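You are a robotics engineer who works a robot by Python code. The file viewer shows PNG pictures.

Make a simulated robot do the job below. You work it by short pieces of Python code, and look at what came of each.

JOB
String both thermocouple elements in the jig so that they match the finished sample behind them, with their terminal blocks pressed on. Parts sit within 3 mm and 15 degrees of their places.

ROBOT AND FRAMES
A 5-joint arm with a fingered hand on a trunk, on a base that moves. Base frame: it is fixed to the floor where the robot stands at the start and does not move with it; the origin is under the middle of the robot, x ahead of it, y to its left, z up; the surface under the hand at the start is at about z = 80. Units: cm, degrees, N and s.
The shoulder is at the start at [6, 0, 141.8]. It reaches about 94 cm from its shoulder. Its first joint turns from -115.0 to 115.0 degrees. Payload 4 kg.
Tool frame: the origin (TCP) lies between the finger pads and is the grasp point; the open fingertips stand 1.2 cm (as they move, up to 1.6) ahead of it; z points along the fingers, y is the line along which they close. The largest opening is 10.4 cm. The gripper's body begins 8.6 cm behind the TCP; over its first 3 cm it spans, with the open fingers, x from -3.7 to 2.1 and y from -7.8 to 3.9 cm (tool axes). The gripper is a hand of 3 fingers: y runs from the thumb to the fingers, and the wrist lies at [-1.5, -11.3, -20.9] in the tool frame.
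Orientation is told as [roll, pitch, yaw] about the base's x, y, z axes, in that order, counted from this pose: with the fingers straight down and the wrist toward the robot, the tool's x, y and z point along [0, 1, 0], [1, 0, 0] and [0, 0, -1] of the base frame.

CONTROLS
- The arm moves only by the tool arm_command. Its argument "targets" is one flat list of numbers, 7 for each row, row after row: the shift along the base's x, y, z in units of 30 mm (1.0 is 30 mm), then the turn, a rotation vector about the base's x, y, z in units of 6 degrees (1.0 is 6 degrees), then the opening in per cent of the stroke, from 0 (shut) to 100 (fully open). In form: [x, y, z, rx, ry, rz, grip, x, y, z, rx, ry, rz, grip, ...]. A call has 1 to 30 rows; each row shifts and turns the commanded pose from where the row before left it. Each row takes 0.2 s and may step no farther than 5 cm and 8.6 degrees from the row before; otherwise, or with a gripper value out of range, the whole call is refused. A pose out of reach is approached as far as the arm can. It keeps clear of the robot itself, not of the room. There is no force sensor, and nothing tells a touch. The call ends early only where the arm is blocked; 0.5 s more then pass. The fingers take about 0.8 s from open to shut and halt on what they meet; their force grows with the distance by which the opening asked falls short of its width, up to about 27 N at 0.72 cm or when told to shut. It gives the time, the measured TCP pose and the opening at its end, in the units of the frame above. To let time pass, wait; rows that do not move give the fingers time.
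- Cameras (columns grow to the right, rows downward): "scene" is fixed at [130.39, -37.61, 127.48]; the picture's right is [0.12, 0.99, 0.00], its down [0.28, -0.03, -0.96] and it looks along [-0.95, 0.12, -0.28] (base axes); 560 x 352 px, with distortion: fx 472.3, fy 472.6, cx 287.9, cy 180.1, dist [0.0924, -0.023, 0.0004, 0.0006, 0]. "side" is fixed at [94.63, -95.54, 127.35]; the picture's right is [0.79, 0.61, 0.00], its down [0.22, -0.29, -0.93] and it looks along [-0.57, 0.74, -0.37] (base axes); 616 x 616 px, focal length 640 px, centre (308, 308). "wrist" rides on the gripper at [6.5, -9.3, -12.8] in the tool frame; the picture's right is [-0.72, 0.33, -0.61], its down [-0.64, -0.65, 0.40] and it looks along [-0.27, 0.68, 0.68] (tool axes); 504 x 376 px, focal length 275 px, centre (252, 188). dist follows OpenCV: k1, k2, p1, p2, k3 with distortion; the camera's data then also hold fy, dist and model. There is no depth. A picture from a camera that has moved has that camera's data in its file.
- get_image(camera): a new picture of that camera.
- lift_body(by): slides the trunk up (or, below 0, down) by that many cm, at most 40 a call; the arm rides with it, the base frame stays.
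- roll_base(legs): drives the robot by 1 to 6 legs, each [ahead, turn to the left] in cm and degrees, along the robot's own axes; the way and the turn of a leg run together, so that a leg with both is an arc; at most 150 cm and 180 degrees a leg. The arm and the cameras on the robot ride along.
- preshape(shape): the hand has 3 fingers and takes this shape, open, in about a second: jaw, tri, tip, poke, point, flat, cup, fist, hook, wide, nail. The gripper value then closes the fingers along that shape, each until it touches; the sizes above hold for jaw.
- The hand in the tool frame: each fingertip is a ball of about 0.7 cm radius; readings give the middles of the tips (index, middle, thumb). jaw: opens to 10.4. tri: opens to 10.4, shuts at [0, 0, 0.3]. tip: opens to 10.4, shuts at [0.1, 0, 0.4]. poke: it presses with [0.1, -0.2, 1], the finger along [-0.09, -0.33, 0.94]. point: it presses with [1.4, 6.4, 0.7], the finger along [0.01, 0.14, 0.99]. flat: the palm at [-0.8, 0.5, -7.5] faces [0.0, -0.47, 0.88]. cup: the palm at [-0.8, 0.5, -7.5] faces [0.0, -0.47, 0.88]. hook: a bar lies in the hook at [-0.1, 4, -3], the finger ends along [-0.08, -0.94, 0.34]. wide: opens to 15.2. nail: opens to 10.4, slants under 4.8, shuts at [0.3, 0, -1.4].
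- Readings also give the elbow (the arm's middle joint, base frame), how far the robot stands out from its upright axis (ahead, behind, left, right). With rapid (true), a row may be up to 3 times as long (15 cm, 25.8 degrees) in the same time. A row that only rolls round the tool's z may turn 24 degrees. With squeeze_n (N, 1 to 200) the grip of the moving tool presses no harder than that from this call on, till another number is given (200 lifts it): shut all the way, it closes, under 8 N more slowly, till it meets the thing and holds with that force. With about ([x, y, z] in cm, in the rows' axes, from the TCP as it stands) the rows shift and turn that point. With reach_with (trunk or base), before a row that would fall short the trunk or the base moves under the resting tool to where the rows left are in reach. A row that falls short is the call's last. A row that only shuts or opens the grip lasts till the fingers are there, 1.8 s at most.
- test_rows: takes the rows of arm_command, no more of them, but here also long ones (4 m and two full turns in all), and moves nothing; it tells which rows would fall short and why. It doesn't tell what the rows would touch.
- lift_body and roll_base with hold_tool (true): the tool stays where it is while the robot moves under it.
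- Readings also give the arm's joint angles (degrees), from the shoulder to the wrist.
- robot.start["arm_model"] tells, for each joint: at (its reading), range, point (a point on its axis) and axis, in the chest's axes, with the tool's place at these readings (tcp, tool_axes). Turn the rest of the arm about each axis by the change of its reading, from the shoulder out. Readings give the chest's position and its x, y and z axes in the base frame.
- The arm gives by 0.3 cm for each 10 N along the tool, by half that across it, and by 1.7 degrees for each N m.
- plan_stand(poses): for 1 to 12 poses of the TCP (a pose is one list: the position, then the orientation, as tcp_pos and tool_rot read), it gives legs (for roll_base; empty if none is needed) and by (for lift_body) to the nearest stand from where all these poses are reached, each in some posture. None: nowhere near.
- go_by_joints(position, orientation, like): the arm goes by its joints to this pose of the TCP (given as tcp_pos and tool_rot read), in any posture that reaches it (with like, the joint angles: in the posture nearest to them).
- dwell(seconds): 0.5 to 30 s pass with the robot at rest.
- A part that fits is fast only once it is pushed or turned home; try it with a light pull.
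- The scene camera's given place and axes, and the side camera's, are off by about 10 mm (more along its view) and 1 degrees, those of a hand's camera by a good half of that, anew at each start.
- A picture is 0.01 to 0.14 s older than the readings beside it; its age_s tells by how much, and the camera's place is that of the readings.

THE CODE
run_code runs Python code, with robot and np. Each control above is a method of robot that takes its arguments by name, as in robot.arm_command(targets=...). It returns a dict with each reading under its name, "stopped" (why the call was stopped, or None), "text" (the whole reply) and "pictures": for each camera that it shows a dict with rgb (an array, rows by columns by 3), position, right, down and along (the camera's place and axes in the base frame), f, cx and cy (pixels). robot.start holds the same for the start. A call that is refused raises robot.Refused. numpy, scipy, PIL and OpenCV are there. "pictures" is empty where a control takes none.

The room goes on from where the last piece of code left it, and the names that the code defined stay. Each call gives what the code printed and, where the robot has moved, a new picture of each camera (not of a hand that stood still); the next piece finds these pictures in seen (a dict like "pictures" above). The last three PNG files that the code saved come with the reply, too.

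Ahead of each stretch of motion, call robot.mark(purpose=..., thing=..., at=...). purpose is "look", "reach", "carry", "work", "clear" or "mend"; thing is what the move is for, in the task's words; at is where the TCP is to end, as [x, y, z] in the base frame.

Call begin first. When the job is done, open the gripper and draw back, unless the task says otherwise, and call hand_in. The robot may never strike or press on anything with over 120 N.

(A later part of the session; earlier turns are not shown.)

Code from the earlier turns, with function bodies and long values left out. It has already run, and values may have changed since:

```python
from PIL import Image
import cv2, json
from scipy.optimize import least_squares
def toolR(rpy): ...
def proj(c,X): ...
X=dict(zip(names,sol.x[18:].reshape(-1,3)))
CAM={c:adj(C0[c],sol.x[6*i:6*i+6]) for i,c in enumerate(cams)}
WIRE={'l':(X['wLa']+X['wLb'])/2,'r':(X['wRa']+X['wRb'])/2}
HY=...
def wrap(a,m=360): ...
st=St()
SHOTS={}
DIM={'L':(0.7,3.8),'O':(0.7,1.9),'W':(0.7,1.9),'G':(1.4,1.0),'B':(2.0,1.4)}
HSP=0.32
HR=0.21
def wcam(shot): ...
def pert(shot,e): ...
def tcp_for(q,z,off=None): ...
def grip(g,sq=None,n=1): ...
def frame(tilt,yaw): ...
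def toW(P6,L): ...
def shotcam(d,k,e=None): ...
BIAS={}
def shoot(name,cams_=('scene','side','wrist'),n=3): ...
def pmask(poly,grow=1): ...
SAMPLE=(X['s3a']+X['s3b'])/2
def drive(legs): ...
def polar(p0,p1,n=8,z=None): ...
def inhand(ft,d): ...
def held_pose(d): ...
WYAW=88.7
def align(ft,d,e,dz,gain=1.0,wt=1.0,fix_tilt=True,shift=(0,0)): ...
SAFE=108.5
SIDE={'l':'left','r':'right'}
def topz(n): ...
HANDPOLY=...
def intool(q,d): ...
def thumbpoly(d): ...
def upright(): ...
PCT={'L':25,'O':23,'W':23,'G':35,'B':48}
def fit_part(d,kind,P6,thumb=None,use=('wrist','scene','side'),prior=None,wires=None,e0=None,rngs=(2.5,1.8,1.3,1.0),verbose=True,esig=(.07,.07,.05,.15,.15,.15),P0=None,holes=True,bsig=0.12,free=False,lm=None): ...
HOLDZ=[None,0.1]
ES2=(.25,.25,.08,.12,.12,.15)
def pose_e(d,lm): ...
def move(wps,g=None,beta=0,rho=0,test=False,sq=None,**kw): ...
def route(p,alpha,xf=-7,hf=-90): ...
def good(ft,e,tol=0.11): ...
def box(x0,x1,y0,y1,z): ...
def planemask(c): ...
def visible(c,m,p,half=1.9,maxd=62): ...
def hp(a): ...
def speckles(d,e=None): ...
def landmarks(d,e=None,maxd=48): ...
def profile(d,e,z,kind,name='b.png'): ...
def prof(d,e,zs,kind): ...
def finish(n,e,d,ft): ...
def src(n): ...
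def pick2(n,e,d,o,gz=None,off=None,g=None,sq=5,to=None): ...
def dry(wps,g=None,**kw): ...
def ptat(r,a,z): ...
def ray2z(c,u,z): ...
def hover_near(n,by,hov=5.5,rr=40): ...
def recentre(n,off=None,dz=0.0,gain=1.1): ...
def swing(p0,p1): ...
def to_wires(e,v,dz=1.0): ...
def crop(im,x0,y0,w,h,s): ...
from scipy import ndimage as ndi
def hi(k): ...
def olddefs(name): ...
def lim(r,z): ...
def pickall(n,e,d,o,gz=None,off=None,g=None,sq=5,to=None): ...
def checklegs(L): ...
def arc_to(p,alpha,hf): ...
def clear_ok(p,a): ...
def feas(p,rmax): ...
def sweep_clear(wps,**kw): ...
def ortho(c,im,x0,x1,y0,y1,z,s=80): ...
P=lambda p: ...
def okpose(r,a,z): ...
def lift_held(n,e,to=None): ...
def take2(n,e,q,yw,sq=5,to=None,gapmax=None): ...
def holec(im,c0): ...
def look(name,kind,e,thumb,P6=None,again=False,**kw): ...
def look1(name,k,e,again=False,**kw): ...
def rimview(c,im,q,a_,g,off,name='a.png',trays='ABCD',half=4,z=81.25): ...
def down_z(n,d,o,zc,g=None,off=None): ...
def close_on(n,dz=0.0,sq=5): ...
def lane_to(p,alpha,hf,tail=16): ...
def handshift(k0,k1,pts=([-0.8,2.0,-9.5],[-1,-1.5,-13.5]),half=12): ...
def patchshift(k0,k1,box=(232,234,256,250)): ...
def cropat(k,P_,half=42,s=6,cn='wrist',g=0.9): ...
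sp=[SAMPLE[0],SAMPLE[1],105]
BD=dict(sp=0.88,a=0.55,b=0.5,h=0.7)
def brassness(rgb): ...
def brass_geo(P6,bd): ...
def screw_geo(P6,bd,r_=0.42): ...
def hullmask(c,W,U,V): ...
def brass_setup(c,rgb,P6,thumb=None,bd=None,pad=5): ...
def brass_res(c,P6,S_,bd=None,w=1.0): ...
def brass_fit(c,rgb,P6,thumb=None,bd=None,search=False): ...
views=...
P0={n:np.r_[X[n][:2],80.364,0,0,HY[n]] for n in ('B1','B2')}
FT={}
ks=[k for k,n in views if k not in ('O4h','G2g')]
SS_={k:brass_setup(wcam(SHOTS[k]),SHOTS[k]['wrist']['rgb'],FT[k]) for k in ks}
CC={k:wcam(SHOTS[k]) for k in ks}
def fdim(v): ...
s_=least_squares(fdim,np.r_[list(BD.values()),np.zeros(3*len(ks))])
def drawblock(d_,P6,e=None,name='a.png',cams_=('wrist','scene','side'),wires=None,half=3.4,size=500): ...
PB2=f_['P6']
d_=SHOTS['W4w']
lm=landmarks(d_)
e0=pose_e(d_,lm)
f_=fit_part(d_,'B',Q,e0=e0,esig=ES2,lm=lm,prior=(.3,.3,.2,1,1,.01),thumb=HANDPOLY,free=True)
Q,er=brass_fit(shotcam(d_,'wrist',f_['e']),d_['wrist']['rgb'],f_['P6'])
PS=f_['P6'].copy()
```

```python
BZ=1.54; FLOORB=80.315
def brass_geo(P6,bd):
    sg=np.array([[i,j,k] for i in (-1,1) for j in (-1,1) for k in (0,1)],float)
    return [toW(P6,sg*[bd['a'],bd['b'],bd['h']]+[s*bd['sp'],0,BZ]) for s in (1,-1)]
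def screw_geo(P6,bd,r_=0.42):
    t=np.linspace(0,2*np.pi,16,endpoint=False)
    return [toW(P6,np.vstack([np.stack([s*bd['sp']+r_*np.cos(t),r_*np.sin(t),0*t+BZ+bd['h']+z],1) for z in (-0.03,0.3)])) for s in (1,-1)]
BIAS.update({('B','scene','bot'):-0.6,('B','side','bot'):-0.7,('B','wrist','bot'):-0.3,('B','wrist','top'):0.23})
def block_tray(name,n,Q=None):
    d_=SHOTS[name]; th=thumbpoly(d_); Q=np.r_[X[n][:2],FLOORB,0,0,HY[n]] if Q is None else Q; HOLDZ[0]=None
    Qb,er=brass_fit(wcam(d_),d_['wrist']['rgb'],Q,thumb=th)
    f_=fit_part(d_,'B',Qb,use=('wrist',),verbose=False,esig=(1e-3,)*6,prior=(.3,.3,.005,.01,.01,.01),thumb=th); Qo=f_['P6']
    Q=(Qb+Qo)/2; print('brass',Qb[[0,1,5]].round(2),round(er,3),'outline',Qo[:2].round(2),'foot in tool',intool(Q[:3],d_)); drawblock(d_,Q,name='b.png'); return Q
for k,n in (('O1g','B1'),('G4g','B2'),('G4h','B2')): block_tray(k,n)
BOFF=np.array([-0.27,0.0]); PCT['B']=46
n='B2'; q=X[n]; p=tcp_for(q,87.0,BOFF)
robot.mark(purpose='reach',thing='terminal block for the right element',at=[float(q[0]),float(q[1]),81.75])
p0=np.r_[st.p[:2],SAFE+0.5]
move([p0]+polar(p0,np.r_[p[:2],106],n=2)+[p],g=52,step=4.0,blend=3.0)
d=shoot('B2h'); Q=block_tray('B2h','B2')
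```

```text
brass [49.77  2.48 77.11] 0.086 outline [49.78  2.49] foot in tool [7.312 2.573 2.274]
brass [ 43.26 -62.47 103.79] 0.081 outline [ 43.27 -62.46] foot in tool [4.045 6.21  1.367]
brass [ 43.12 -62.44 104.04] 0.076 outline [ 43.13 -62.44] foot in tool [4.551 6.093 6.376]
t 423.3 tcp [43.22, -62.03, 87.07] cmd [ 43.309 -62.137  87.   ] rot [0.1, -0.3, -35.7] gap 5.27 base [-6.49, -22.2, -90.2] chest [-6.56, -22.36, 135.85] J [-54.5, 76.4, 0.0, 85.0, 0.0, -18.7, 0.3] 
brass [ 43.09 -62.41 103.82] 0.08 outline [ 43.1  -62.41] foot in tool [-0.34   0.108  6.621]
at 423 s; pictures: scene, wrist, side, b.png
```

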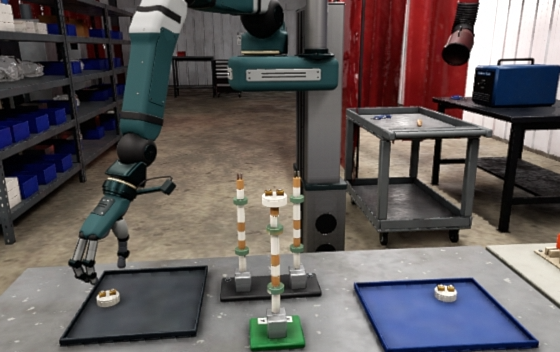

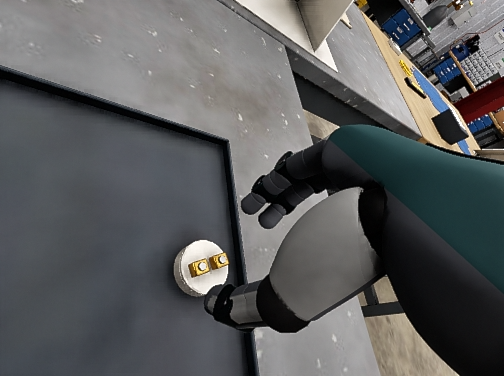

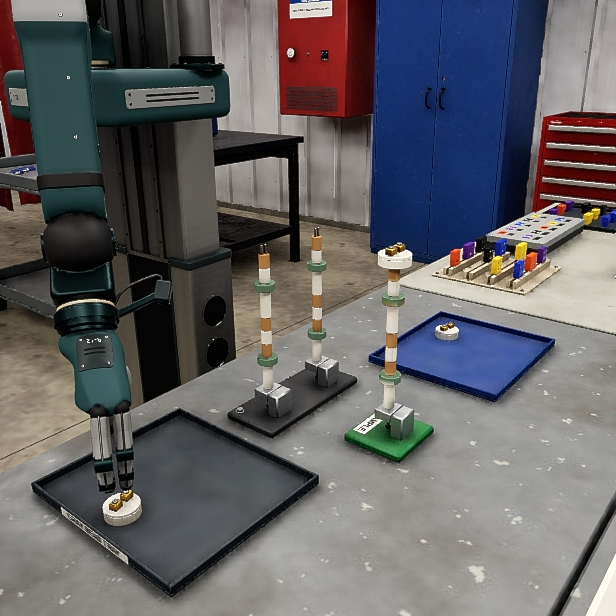

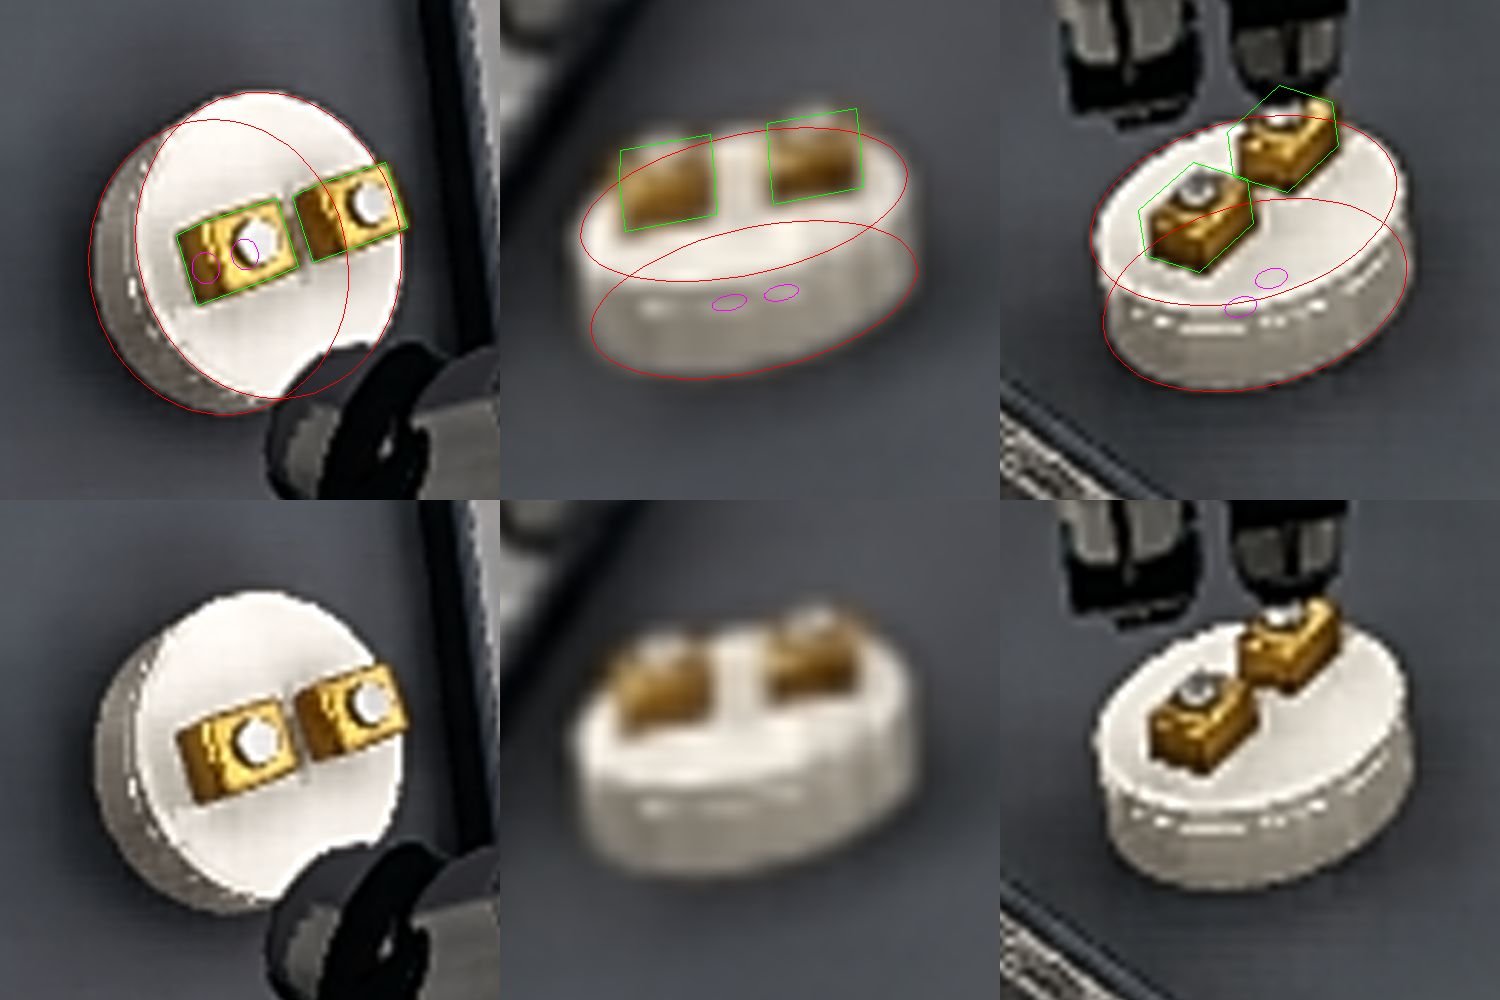

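```python
def block_down(n,d,Q,off,zc=81.77,g=46):
    corr=d['cmd']-d['r']['tcp_pos']; p=tcp_for(Q[:3],zc,off)+corr*[1,1,0]
    move([np.r_[p[:2],(p[2]+st.p[2])/2],p],g=g,step=1.4,blend=1.5)
    d=shoot(n+'g'); Q=block_tray(n+'g',n,Q); return d,Q
d,Q=block_down('B2',d,Q,np.array([-0.3,0.0])); t=intool(Q[:3],d); print(st.r['fingertips'])
if np.abs(t[:2]-[-0.3,0]).max()<0.17 and 1.25<t[2]<1.6:
    R=toolR(d['r']['tool_rot']); st.hold=(t,R.T@frame((0,0),Q[5])); r=grip(0,7,n=2)
```

```text
t 424.9 tcp [43.45, -62.01, 81.72] cmd [ 43.404 -62.238  81.77 ] rot [0.1, -0.3, -35.7] gap 4.8 base [-6.49, -22.2, -90.2] chest [-6.56, -22.35, 135.85] J [-54.5, 85.0, 0.0, 76.6, 0.0, -18.9, 0.3] 
brass [ 43.06 -62.38 103.16] 0.09 outline [ 43.07 -62.39] foot in tool [-0.362 -0.007  1.42 ]
[[0.71, 3.1, 0.47], [-1.07, 3.13, 0.4], [0.05, -3.16, 0.27]]
t 426.3 tcp [43.47, -62.02, 81.73] cmd [ 43.404 -62.238  81.77 ] rot [0.1, -0.5, -35.7] gap 3.27 base [-6.49, -22.2, -90.2] chest [-6.56, -22.35, 135.85] J [-54.5, 85.0, 0.0, 76.6, 0.0, -19.0, 0.3] 
[[0.72, 2.32, 0.35], [-1.11, 2.45, 0.35], [0.03, -2.63, 0.26]]
at 426 s; pictures: scene, wrist, side, b.png
```

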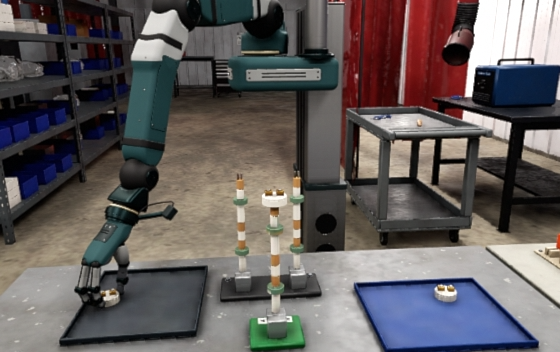

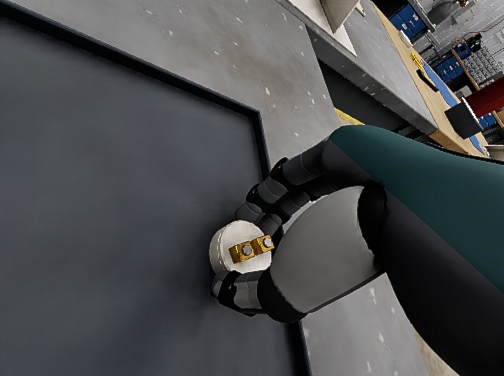

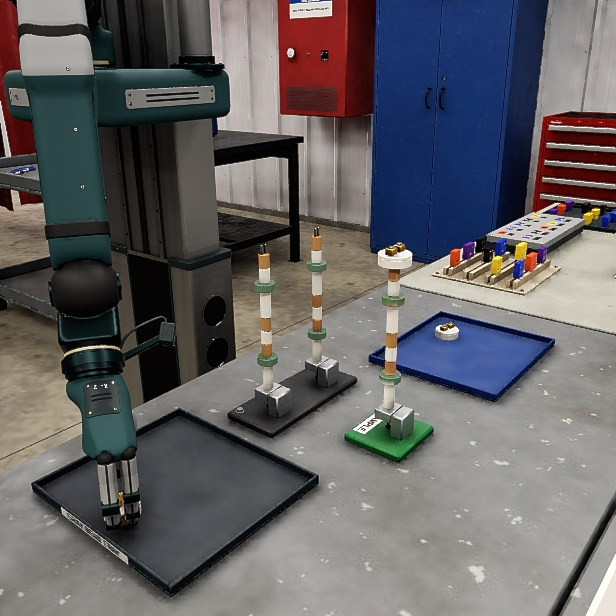

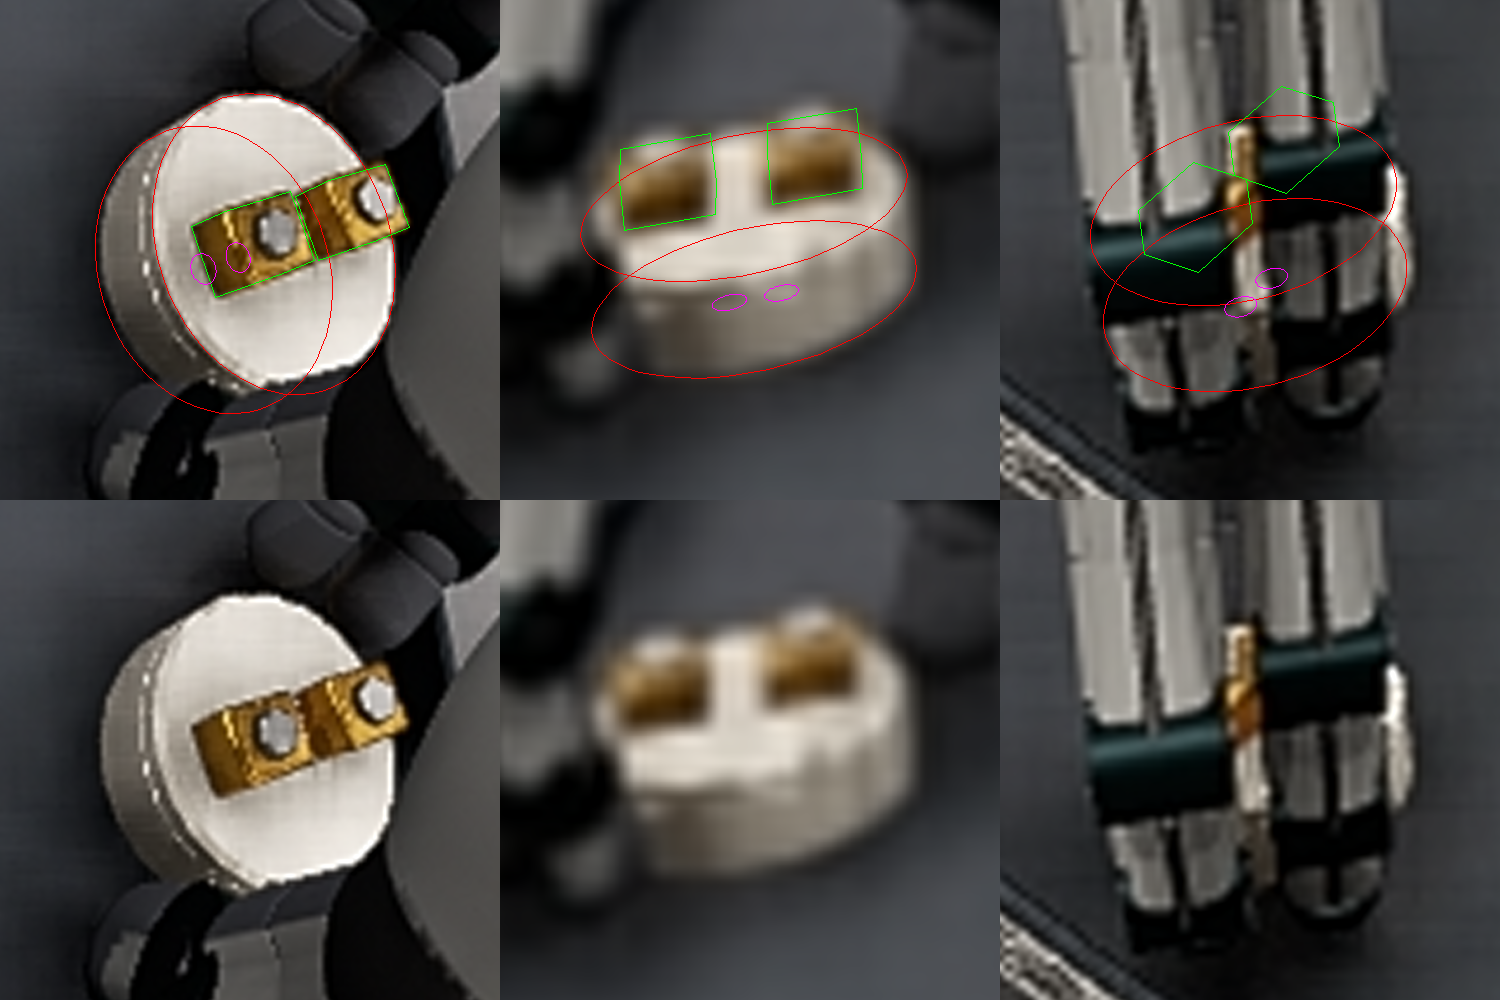

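```python
def block_fit(name,wires=None,again=False,P6=None,tiltsd=1.2,use=('wrist','scene','side')):
    d=SHOTS[name] if again else shoot(name); st.thumb=thumbpoly(d); lm=landmarks(d); e0=pose_e(d,lm)
    Q=held_pose(d); Q[:3]=pert(d,e0)[0](Q[:3]); Q0=Q.copy()
    if P6 is not None: Q=P6.copy()
    Qb,er=brass_fit(shotcam(d,'wrist',e0),d['wrist']['rgb'],Q,thumb=st.thumb)
    ft=fit_part(d,'B',Qb,thumb=st.thumb,rngs=(2.0,1.5,1.2,1.0),e0=e0,esig=ES2,lm=lm,wires=wires,use=use,P0=np.r_[Qb[:3],Q0[3:5],Qb[5]],prior=(.3,.3,.2,tiltsd,tiltsd,.01))
    Qb,er=brass_fit(shotcam(d,'wrist',ft['e']),d['wrist']['rgb'],ft['P6'],thumb=st.thumb); ft['P6'][5]=Qb[5]
    print('brass minus outline',(Qb-ft['P6'])[:2].round(3),'yaw',round(Qb[5],1),round(er,3),'hold',inhand(ft,d)[0],'tilt',ft['P6'][3:5])
    if wires: print('offset',(ft['P6'][:3]-WIRE[wires]).round(3),'yaw err',round(wrap(Qb[5]-WYAW,180),1))
    drawblock(d,ft['P6'],ft['e'],'a.png',wires=wires); return d,ft
def block_lift(n,e):
    st.held=n; robot.mark(purpose='carry',thing='terminal block to the '+SIDE[e]+' element',at=[float(WIRE[e][0]),float(WIRE[e][1]),105.1])
    move([st.p+[0,0,4],np.r_[st.p[:2],107.5+st.hold[0][2]]],step=3.2,sq=10); print(st.r['fingertips'])
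    HOLDZ[:]=[st.hold[0][2],0.12]; d,ft=block_fit(n+'u'); st.hold=inhand(ft,d); v,a2=upright()
    print('needed bearing',wrap(WYAW-(ft['P6'][5]-d['r']['tool_rot'][2]),180),'upright',v,a2); return d,ft
d,ft=block_lift('B2','r')
```

```text
t 428.9 tcp [43.28, -61.96, 108.87] cmd [ 43.404 -62.238 108.92 ] rot [0.1, -0.5, -35.7] gap 3.13 base [-6.49, -22.2, -90.2] chest [-6.56, -22.36, 135.85] J [-54.6, 44.4, 0.0, 102.7, 0.0, -4.4, 0.4] 
[[0.6, 2.3, 0.35], [-1.11, 2.45, 0.35], [0.05, -2.55, 0.3]]
P6 [ 43.145 -62.399 107.382   1.745  -1.45  105.186] sd [0.036 0.024 0.027 0.305 0.305 0.01 ] e [ 0.065  0.168  0.042 -0.089  0.093 -0.008] n [150, 26, 52] None [6] {('wrist', 'bot'): -0.21, ('side', 'bot'): -0.15}
brass minus outline [-0.021 -0.001] yaw 105.3 0.139 hold [-0.533  0.082  1.669] tilt [ 1.745 -1.45 ]
needed bearing -52.36386873742207 upright [ 0.292 -3.275] -55.17013302634042
at 429 s; pictures: scene, wrist, side, a.png
```

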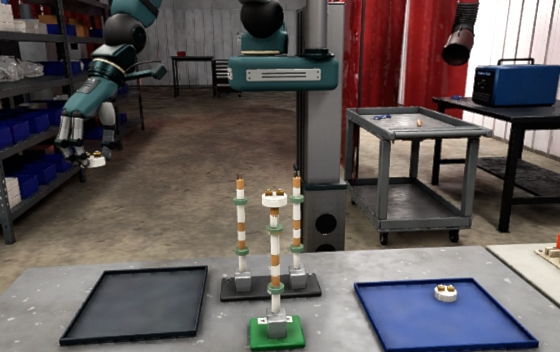

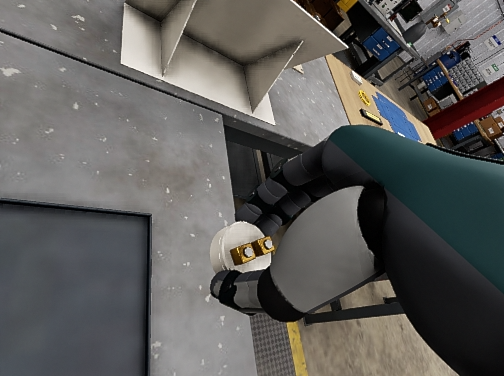

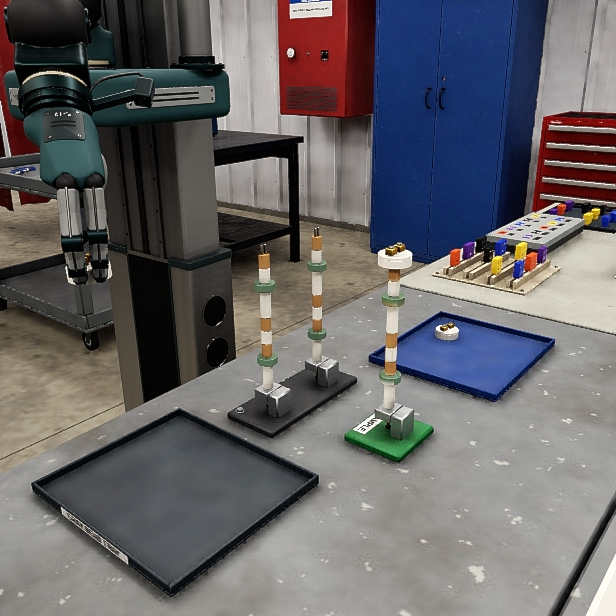

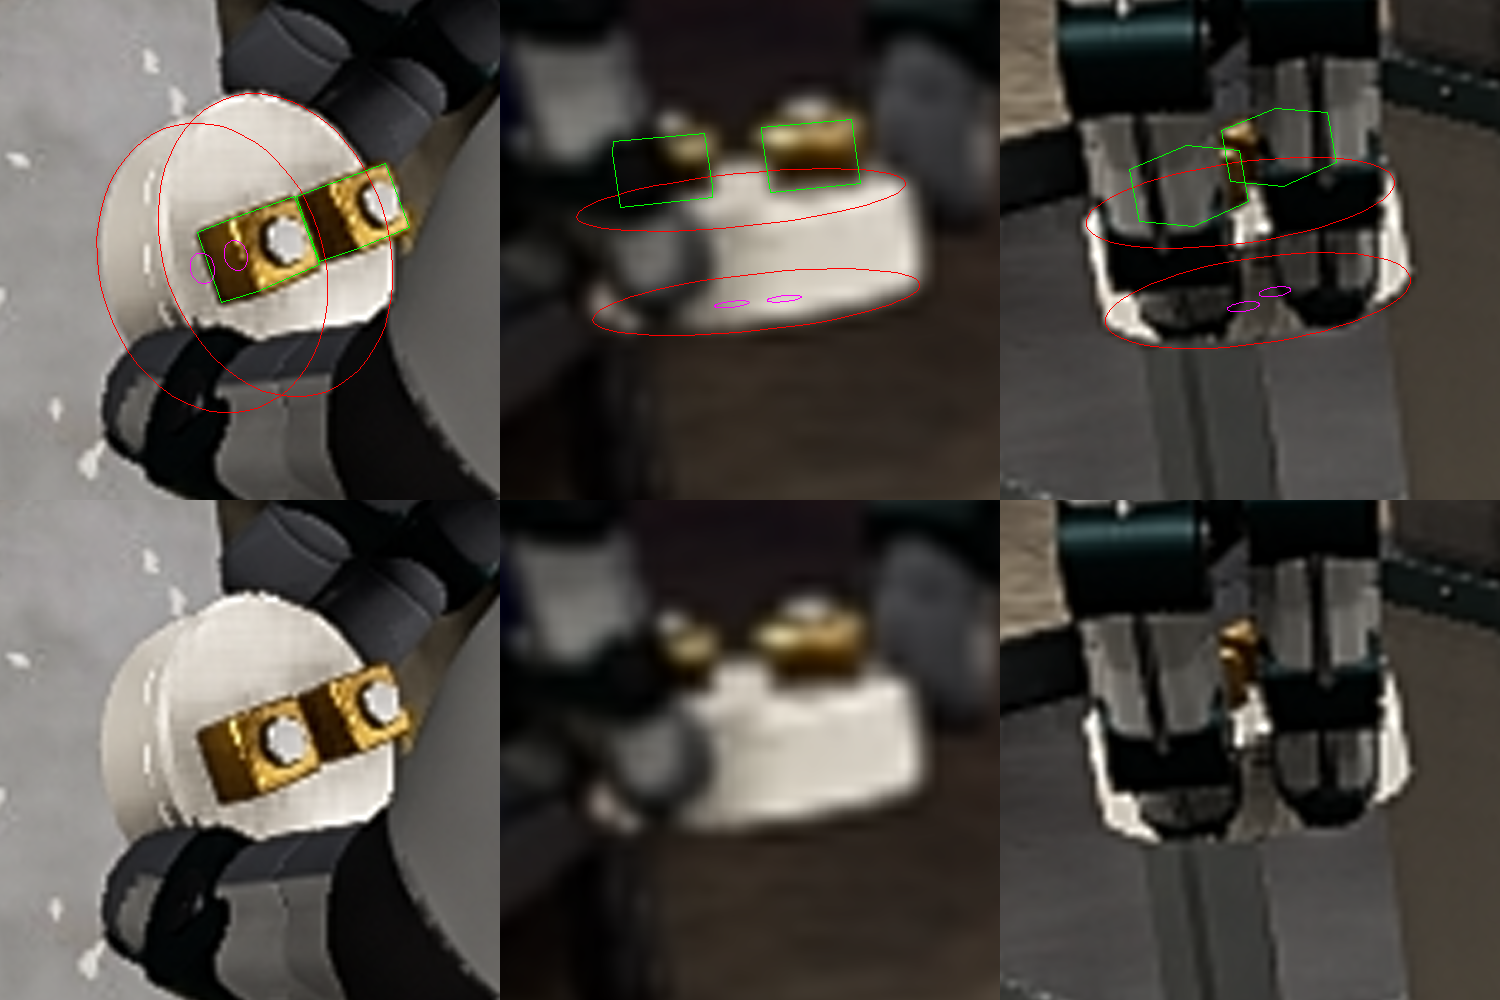

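```python
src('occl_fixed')
def brass_cam(c,rgb,P6,okfn=None,w=1.3):
    """pixel shift of the terminals against the model in one camera"""
    v=np.zeros(2)
    U,V,ok,B=brass_setup(c,rgb,P6,pad=4)
    if okfn is not None: ok=ok&okfn(U,V)
    s_=least_squares(lambda u:brass_res(c,P6,(U-u[0],V-u[1],ok,B*1.0),None,w),v); return s_.x,float(np.sqrt(np.mean(s_.fun**2))),int(ok.sum())
HOLDZ[0]=None
for k,Q in (('W4w',PS),('O6w',PS),('G4h',PB2)):
    d_=SHOTS[k]; lm=landmarks(d_); e0=pose_e(d_,lm)
    f_=fit_part(d_,'B',Q,e0=e0,esig=ES2,lm=lm,prior=(.3,.3,.2,.3,.3,.01),thumb=HANDPOLY,free=True)
    print(k,[(cn,)+tuple(np.round(x,2) for x in brass_cam(shotcam(d_,cn,f_['e']),d_[cn]['rgb'],f_['P6'])) for cn in ('wrist','scene','side')])
out=[]
for cn in ('scene','side'):
    u=proj(CAM[cn],PS[:3]+[0,0,1.5]).astype(int); B=brassness(SHOTS['W4w'][cn]['rgb'])[u[1]-20:u[1]+20,u[0]-20:u[0]+20]; out.append(cv2.resize((B*255).astype(np.uint8),None,fx=10,fy=10,interpolation=cv2.INTER_NEAREST))
Image.fromarray(np.hstack(out)).save('b.png')
```

```text
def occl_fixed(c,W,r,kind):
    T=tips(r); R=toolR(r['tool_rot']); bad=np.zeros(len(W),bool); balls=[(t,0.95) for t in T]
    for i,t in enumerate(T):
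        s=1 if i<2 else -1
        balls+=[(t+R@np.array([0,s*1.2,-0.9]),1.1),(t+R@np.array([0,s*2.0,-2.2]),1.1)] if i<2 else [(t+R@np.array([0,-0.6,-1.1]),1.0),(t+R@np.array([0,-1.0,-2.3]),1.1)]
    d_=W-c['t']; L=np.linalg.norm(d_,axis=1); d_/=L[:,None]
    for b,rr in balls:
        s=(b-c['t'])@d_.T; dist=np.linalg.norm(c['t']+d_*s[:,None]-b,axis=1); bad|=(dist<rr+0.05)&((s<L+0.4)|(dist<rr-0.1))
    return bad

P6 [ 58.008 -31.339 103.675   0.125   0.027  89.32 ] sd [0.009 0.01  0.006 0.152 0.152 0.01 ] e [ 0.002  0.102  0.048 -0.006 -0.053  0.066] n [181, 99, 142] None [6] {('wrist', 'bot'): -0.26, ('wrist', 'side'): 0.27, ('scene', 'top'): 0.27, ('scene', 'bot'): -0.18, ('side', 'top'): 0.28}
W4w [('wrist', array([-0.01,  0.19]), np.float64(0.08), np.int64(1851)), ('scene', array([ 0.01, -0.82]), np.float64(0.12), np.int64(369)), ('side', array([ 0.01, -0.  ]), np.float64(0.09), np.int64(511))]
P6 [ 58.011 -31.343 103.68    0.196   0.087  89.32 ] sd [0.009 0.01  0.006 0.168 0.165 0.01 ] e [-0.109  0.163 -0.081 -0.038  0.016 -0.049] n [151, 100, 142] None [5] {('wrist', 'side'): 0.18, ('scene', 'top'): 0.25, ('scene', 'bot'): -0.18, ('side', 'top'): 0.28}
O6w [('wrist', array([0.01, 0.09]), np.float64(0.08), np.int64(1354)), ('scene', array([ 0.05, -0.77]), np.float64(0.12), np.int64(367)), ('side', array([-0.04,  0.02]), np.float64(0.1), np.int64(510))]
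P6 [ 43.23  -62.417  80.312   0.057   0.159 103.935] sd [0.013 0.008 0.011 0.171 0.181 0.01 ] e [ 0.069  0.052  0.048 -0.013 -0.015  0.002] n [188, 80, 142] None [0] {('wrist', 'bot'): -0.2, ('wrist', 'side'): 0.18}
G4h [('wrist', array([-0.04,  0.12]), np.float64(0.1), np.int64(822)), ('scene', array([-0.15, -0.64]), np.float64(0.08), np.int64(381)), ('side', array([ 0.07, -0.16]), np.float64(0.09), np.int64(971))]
at 429 s; pictures: b.png
```

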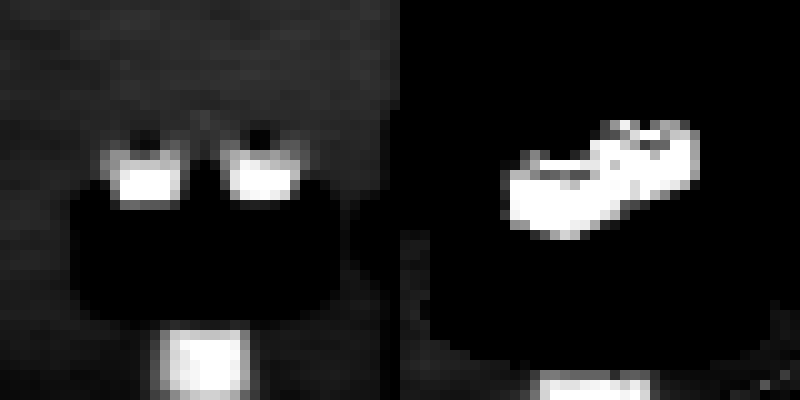

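```python
st.hold=(np.array([-0.5,0.06,1.55]),st.hold[1]); HOLDZ[:]=[1.55,0.12]
drive(route(WIRE['r'],-52.2))
to_wires('r',np.array([0.2,-1.8]),1.1)
d,ft=block_fit('B2w',wires='r'); st.cur=(d,ft)
```

```text
legs [[-52.1, 0.2]] end [ -6.713  29.74  -89.777] bearing -52.2 r 77.5 j1 -37.6
t 432.0 tcp [43.5, -9.94, 108.84] cmd [ 43.5   -9.94 108.84] rot [0.2, -0.2, -35.6] gap 3.18 base [-7.08, 29.79, -89.6] chest [-6.84, 29.63, 135.74] J [-54.5, 44.4, 0.0, 102.7, 0.0, -4.4, 0.3] 
base [ -6.881  29.711 -89.742] lean [ 0.017 -0.034]
beta,rho [0.2   0.474] rest [ 0.071 -0.05   0.061]
t 434.1 tcp [42.34, -36.25, 107.53] cmd [ 42.323 -36.17  107.333] rot [-1.3, -0.2, -50.1] gap 3.3 base [-7.08, 29.78, -89.6] chest [-6.84, 29.67, 135.74] J [-38.0, 71.6, 0.0, 48.6, 0.0, 22.5, -2.1] 
bearing (np.float64(-51.701328599951225), np.float64(77.39740468639276))
P6 [ 41.737 -36.537 105.926  -0.373   0.253  91.748] sd [0.044 0.04  0.033 0.37  0.323 0.01 ] e [ 0.012  0.088  0.172 -0.077 -0.017 -0.09 ] n [152, 20, 36] 0 [7] {('wrist', 'top'): -0.17, ('wrist', 'bot'): -0.24, ('wrist', 'side'): 0.22, ('scene', 'bot'): -0.17, ('side', 'bot'): -0.16}
brass minus outline [-0.02   0.003] yaw 91.4 0.109 hold [-0.596  0.069  1.621] tilt [-0.373  0.253]
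offset [-0.221  0.021  1.233] yaw err 2.7
at 434 s; pictures: scene, wrist, side, a.png
```

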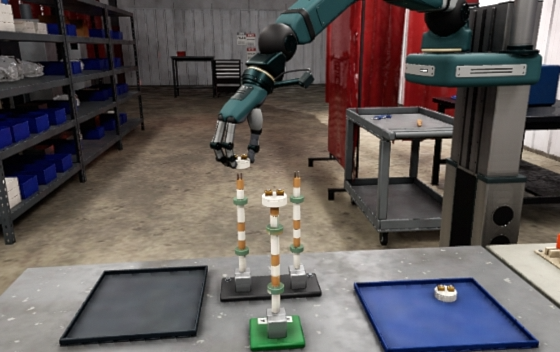

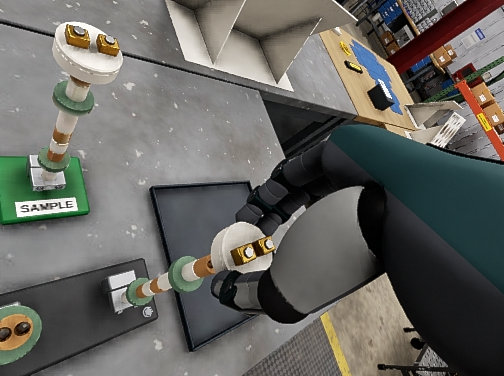

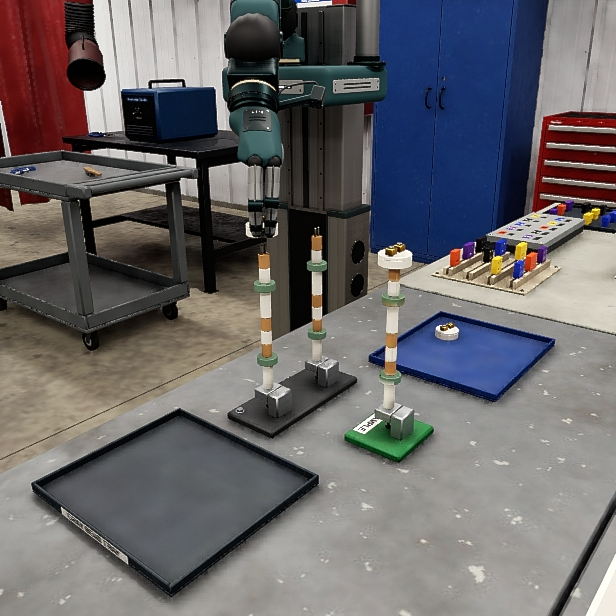

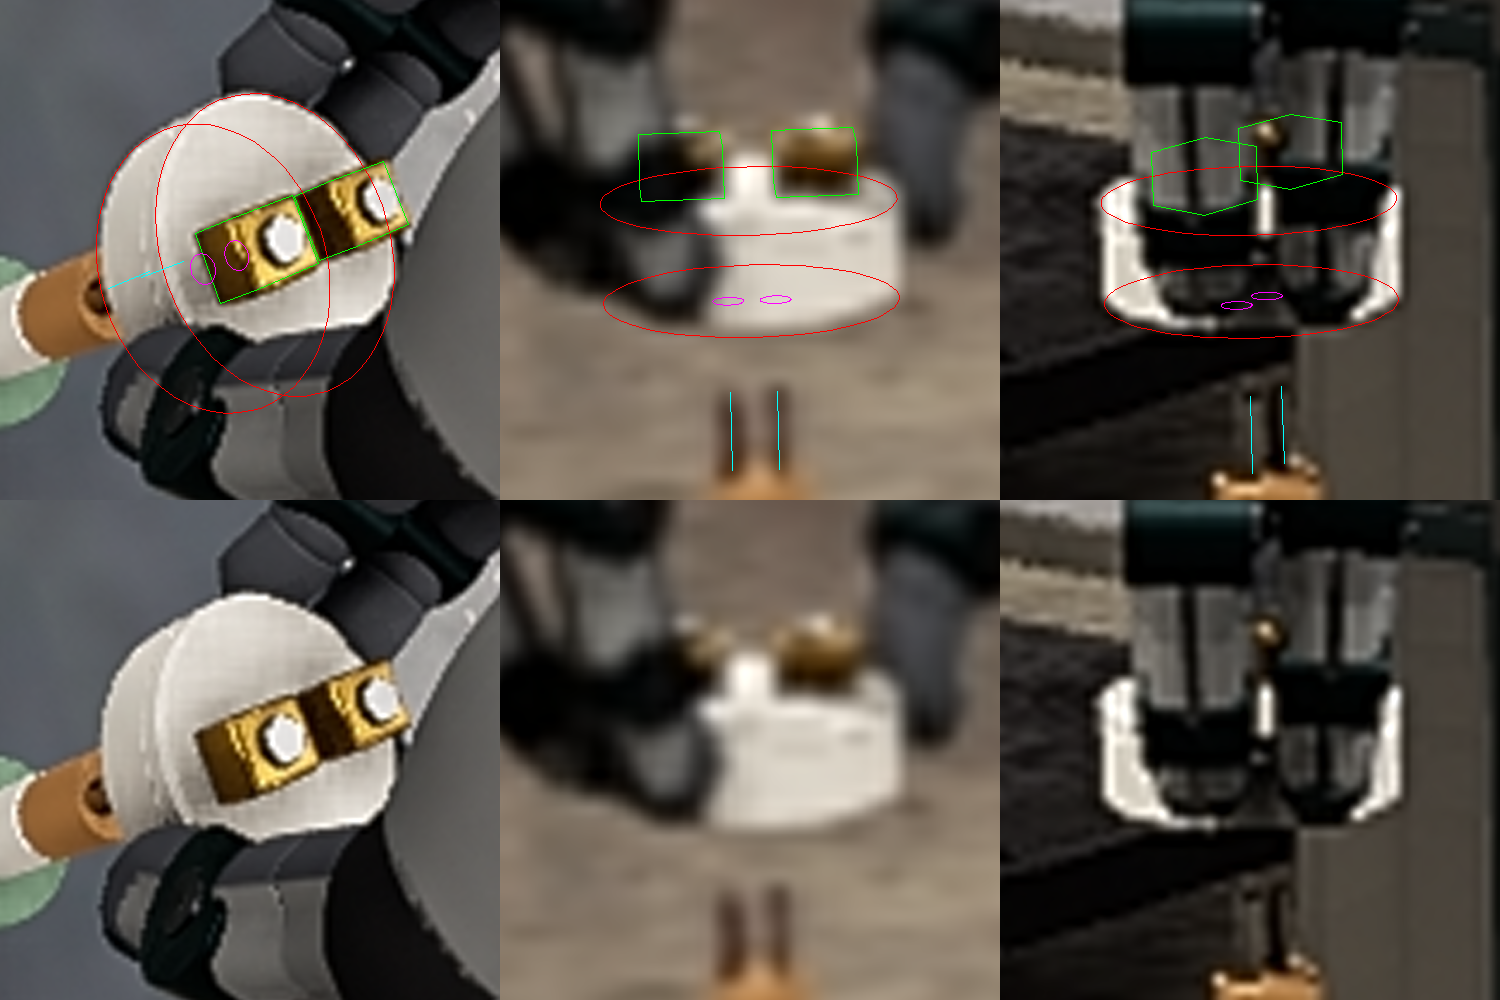

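```python
def edges(d_,P6,rad=2.0,zs=(0.35,1.05)):
    """silhouette offsets (cm, + = to the picture's right) of a cylinder's two sides in the fixed cameras"""
    out={}
    for cn in ('scene','side'):
        c=CAM[cn]; f_=P6[:3]-c['t']; f_[2]=0; f_/=np.linalg.norm(f_); ex=np.array([f_[1],-f_[0],0]); g_=np.asarray(d_[cn]['rgb'],np.float32).mean(2); res_=[]
        for s in (-1,1):
            tt=np.arange(-0.6,0.6,0.01); zz=np.linspace(*zs,8); Wd=P6[:3]+(s*(rad+tt))[None,:,None]*ex+zz[:,None,None]*np.array([0,0,1.])
            pr=samp_img(g_,proj(c,Wd.reshape(-1,3))).reshape(8,-1).mean(0); gr=-np.gradient(ndi.gaussian_filter1d(pr,3)); m=(np.abs(tt)<0.35); i=np.argmax(gr*m); w_=np.clip(gr-0.4*gr[i],0,None)*(np.abs(tt-tt[i])<0.3)
            res_.append((round(float(s*(w_*tt).sum()/w_.sum()),3),int(pr[i-25]-pr[i+25])))
        out[cn]=(res_,ex[:2].round(2))
    return out
def samp_img(g_,uv): uv=(uv-0.5).astype(np.float32); return cv2.remap(g_,uv[None,:,0],uv[None,:,1],cv2.INTER_CUBIC)[0]
print('sample',edges(d,np.r_[58.01,-31.341,103.677,0,0,0])); print('held',edges(d,ft['P6']))
ft['P6'][1]+=0.03
p,v=align(ft,d,'r',0.3,wt=1.0); move([p],beta=v[0],rho=v[1],step=0.6)
d,ft=block_fit('B2w2',wires='r'); st.cur=(d,ft); print('held',edges(d,ft['P6']))
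```

```text
sample {'scene': ([(-0.002, 63), (0.003, 56)], array([0.09, 1.  ])), 'side': ([(0.003, 85), (-0.001, 150)], array([0.87, 0.49]))}
held {'scene': ([(0.376, 60), (0.035, 144)], array([0.01, 1.  ])), 'side': ([(0.011, 182), (0.033, 104)], array([0.74, 0.67]))}
cmd [ 42.538 -36.24  106.407] beta,rho [ 0.077 -0.796] expect [ 41.958 -36.559 104.993   0.101  -0.143  90.67 ]
t 434.8 tcp [42.41, -36.34, 106.55] cmd [ 42.538 -36.24  106.407] rot [-0.7, -0.1, -50.9] gap 3.3 base [-7.08, 29.77, -89.6] chest [-6.83, 29.66, 135.74] J [-38.1, 73.2, 0.0, 47.1, 0.0, 22.6, -1.0] 
P6 [ 42.055 -36.558 104.986   0.068  -0.219  91.209] sd [0.038 0.041 0.034 0.36  0.322 0.01 ] e [ 0.023  0.226  0.197 -0.092  0.005 -0.148] n [151, 18, 34] 0 [7] {('wrist', 'top'): -0.19, ('wrist', 'bot'): -0.27, ('wrist', 'side'): 0.24, ('scene', 'bot'): -0.21, ('side', 'bot'): -0.19}
brass minus outline [-0.015 -0.   ] yaw 91.1 0.114 hold [-0.586  0.074  1.618] tilt [ 0.068 -0.219]
offset [0.097 0.001 0.292] yaw err 2.4
held {'scene': ([(0.392, 41), (0.041, 154)], array([0.01, 1.  ])), 'side': ([(-0.008, 197), (0.027, 153)], array([0.75, 0.67]))}
at 435 s; pictures: scene, wrist, side, a.png
```

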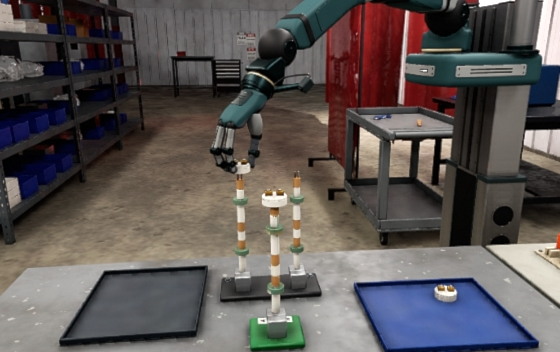

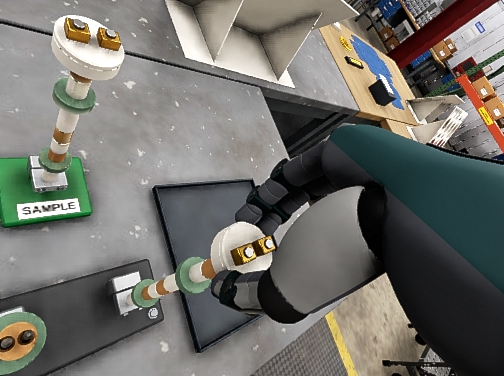

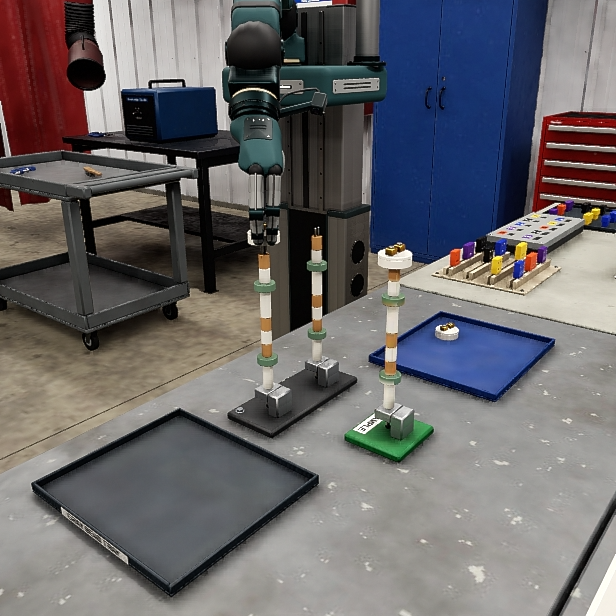

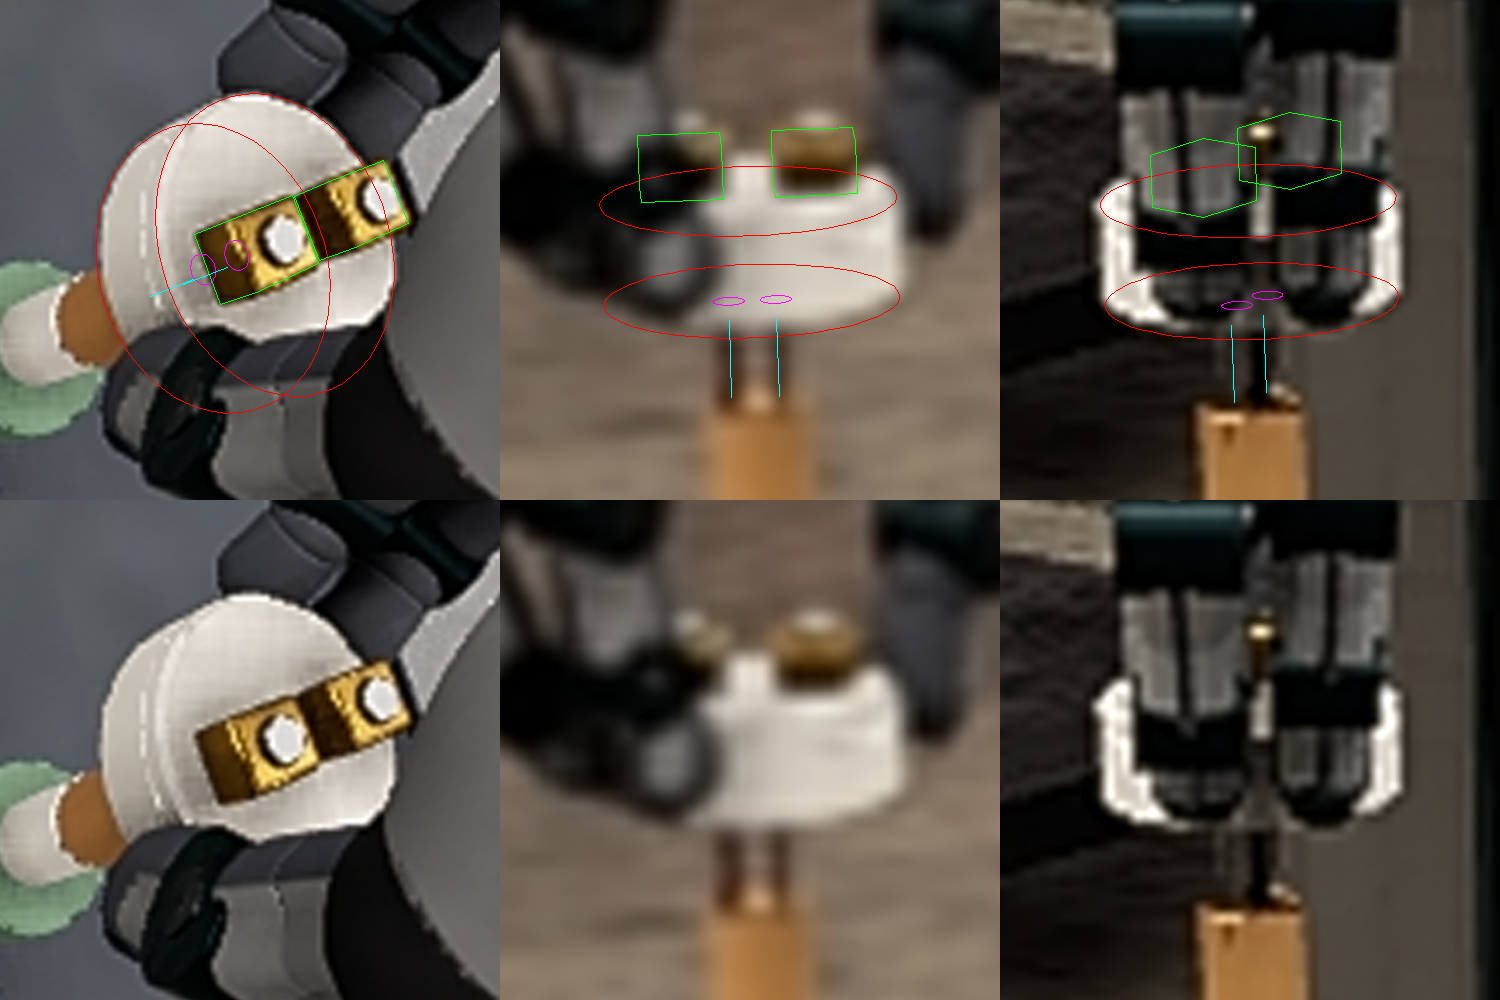

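```python
def block_enter(n,e,ft,d,depth=0.4):
    robot.mark(purpose='work',thing='press terminal block on the '+SIDE[e]+' element',at=[float(WIRE[e][0]),float(WIRE[e][1]),105.2])
    gap=ft['P6'][2]-WIRE[e][2]; p,v=align(ft,d,e,min(0.17,gap),fix_tilt=False); dz=depth+min(0.17,gap)
    move([p,p-[0,0,dz]],beta=v[0],rho=v[1],step=0.2,blend=0.05)
    d,ft=block_fit(n+'w3',wires=e); st.cur=(d,ft); print('edges',edges(d,ft['P6']),st.r['fingertips']); return d,ft
ft['P6'][:2]=WIRE['r'][:2]+[0.085,0.025]
d,ft=block_enter('B2','r',ft,d)
```

```text
cmd [ 42.454 -36.266 106.285] beta,rho [ 0.077 -0.796] expect [ 41.958 -36.559 104.863   0.068  -0.219  91.03 ]
t 436.3 tcp [42.43, -36.35, 105.74] cmd [ 42.454 -36.266 105.715] rot [-0.7, -0.1, -50.9] gap 3.3 base [-7.08, 29.77, -89.6] chest [-6.85, 29.68, 135.74] J [-38.0, 74.1, 0.0, 46.5, 0.0, 22.3, -1.0] 
P6 [ 41.927 -36.623 104.315  -0.222   0.497  91.207] sd [0.044 0.043 0.034 0.367 0.34  0.01 ] e [-0.034  0.235  0.117 -0.045  0.004 -0.085] n [148, 19, 38] 0 [7] {('wrist', 'top'): -0.2, ('wrist', 'bot'): -0.23, ('wrist', 'side'): 0.28, ('scene', 'side'): 0.18}
brass minus outline [-0.032  0.   ] yaw 91.1 0.117 hold [-0.614  0.088  1.642] tilt [-0.222  0.497]
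offset [-0.031 -0.064 -0.378] yaw err 2.4
edges {'scene': ([(0.449, 33), (0.088, 113)], array([0.01, 1.  ])), 'side': ([(-0.009, 219), (0.036, 90)], array([0.74, 0.67]))} [[0.6, 2.3, 0.35], [-1.0, 2.27, 0.3], [0.05, -2.55, 0.3]]
at 436 s; pictures: scene, wrist, side, a.png
```

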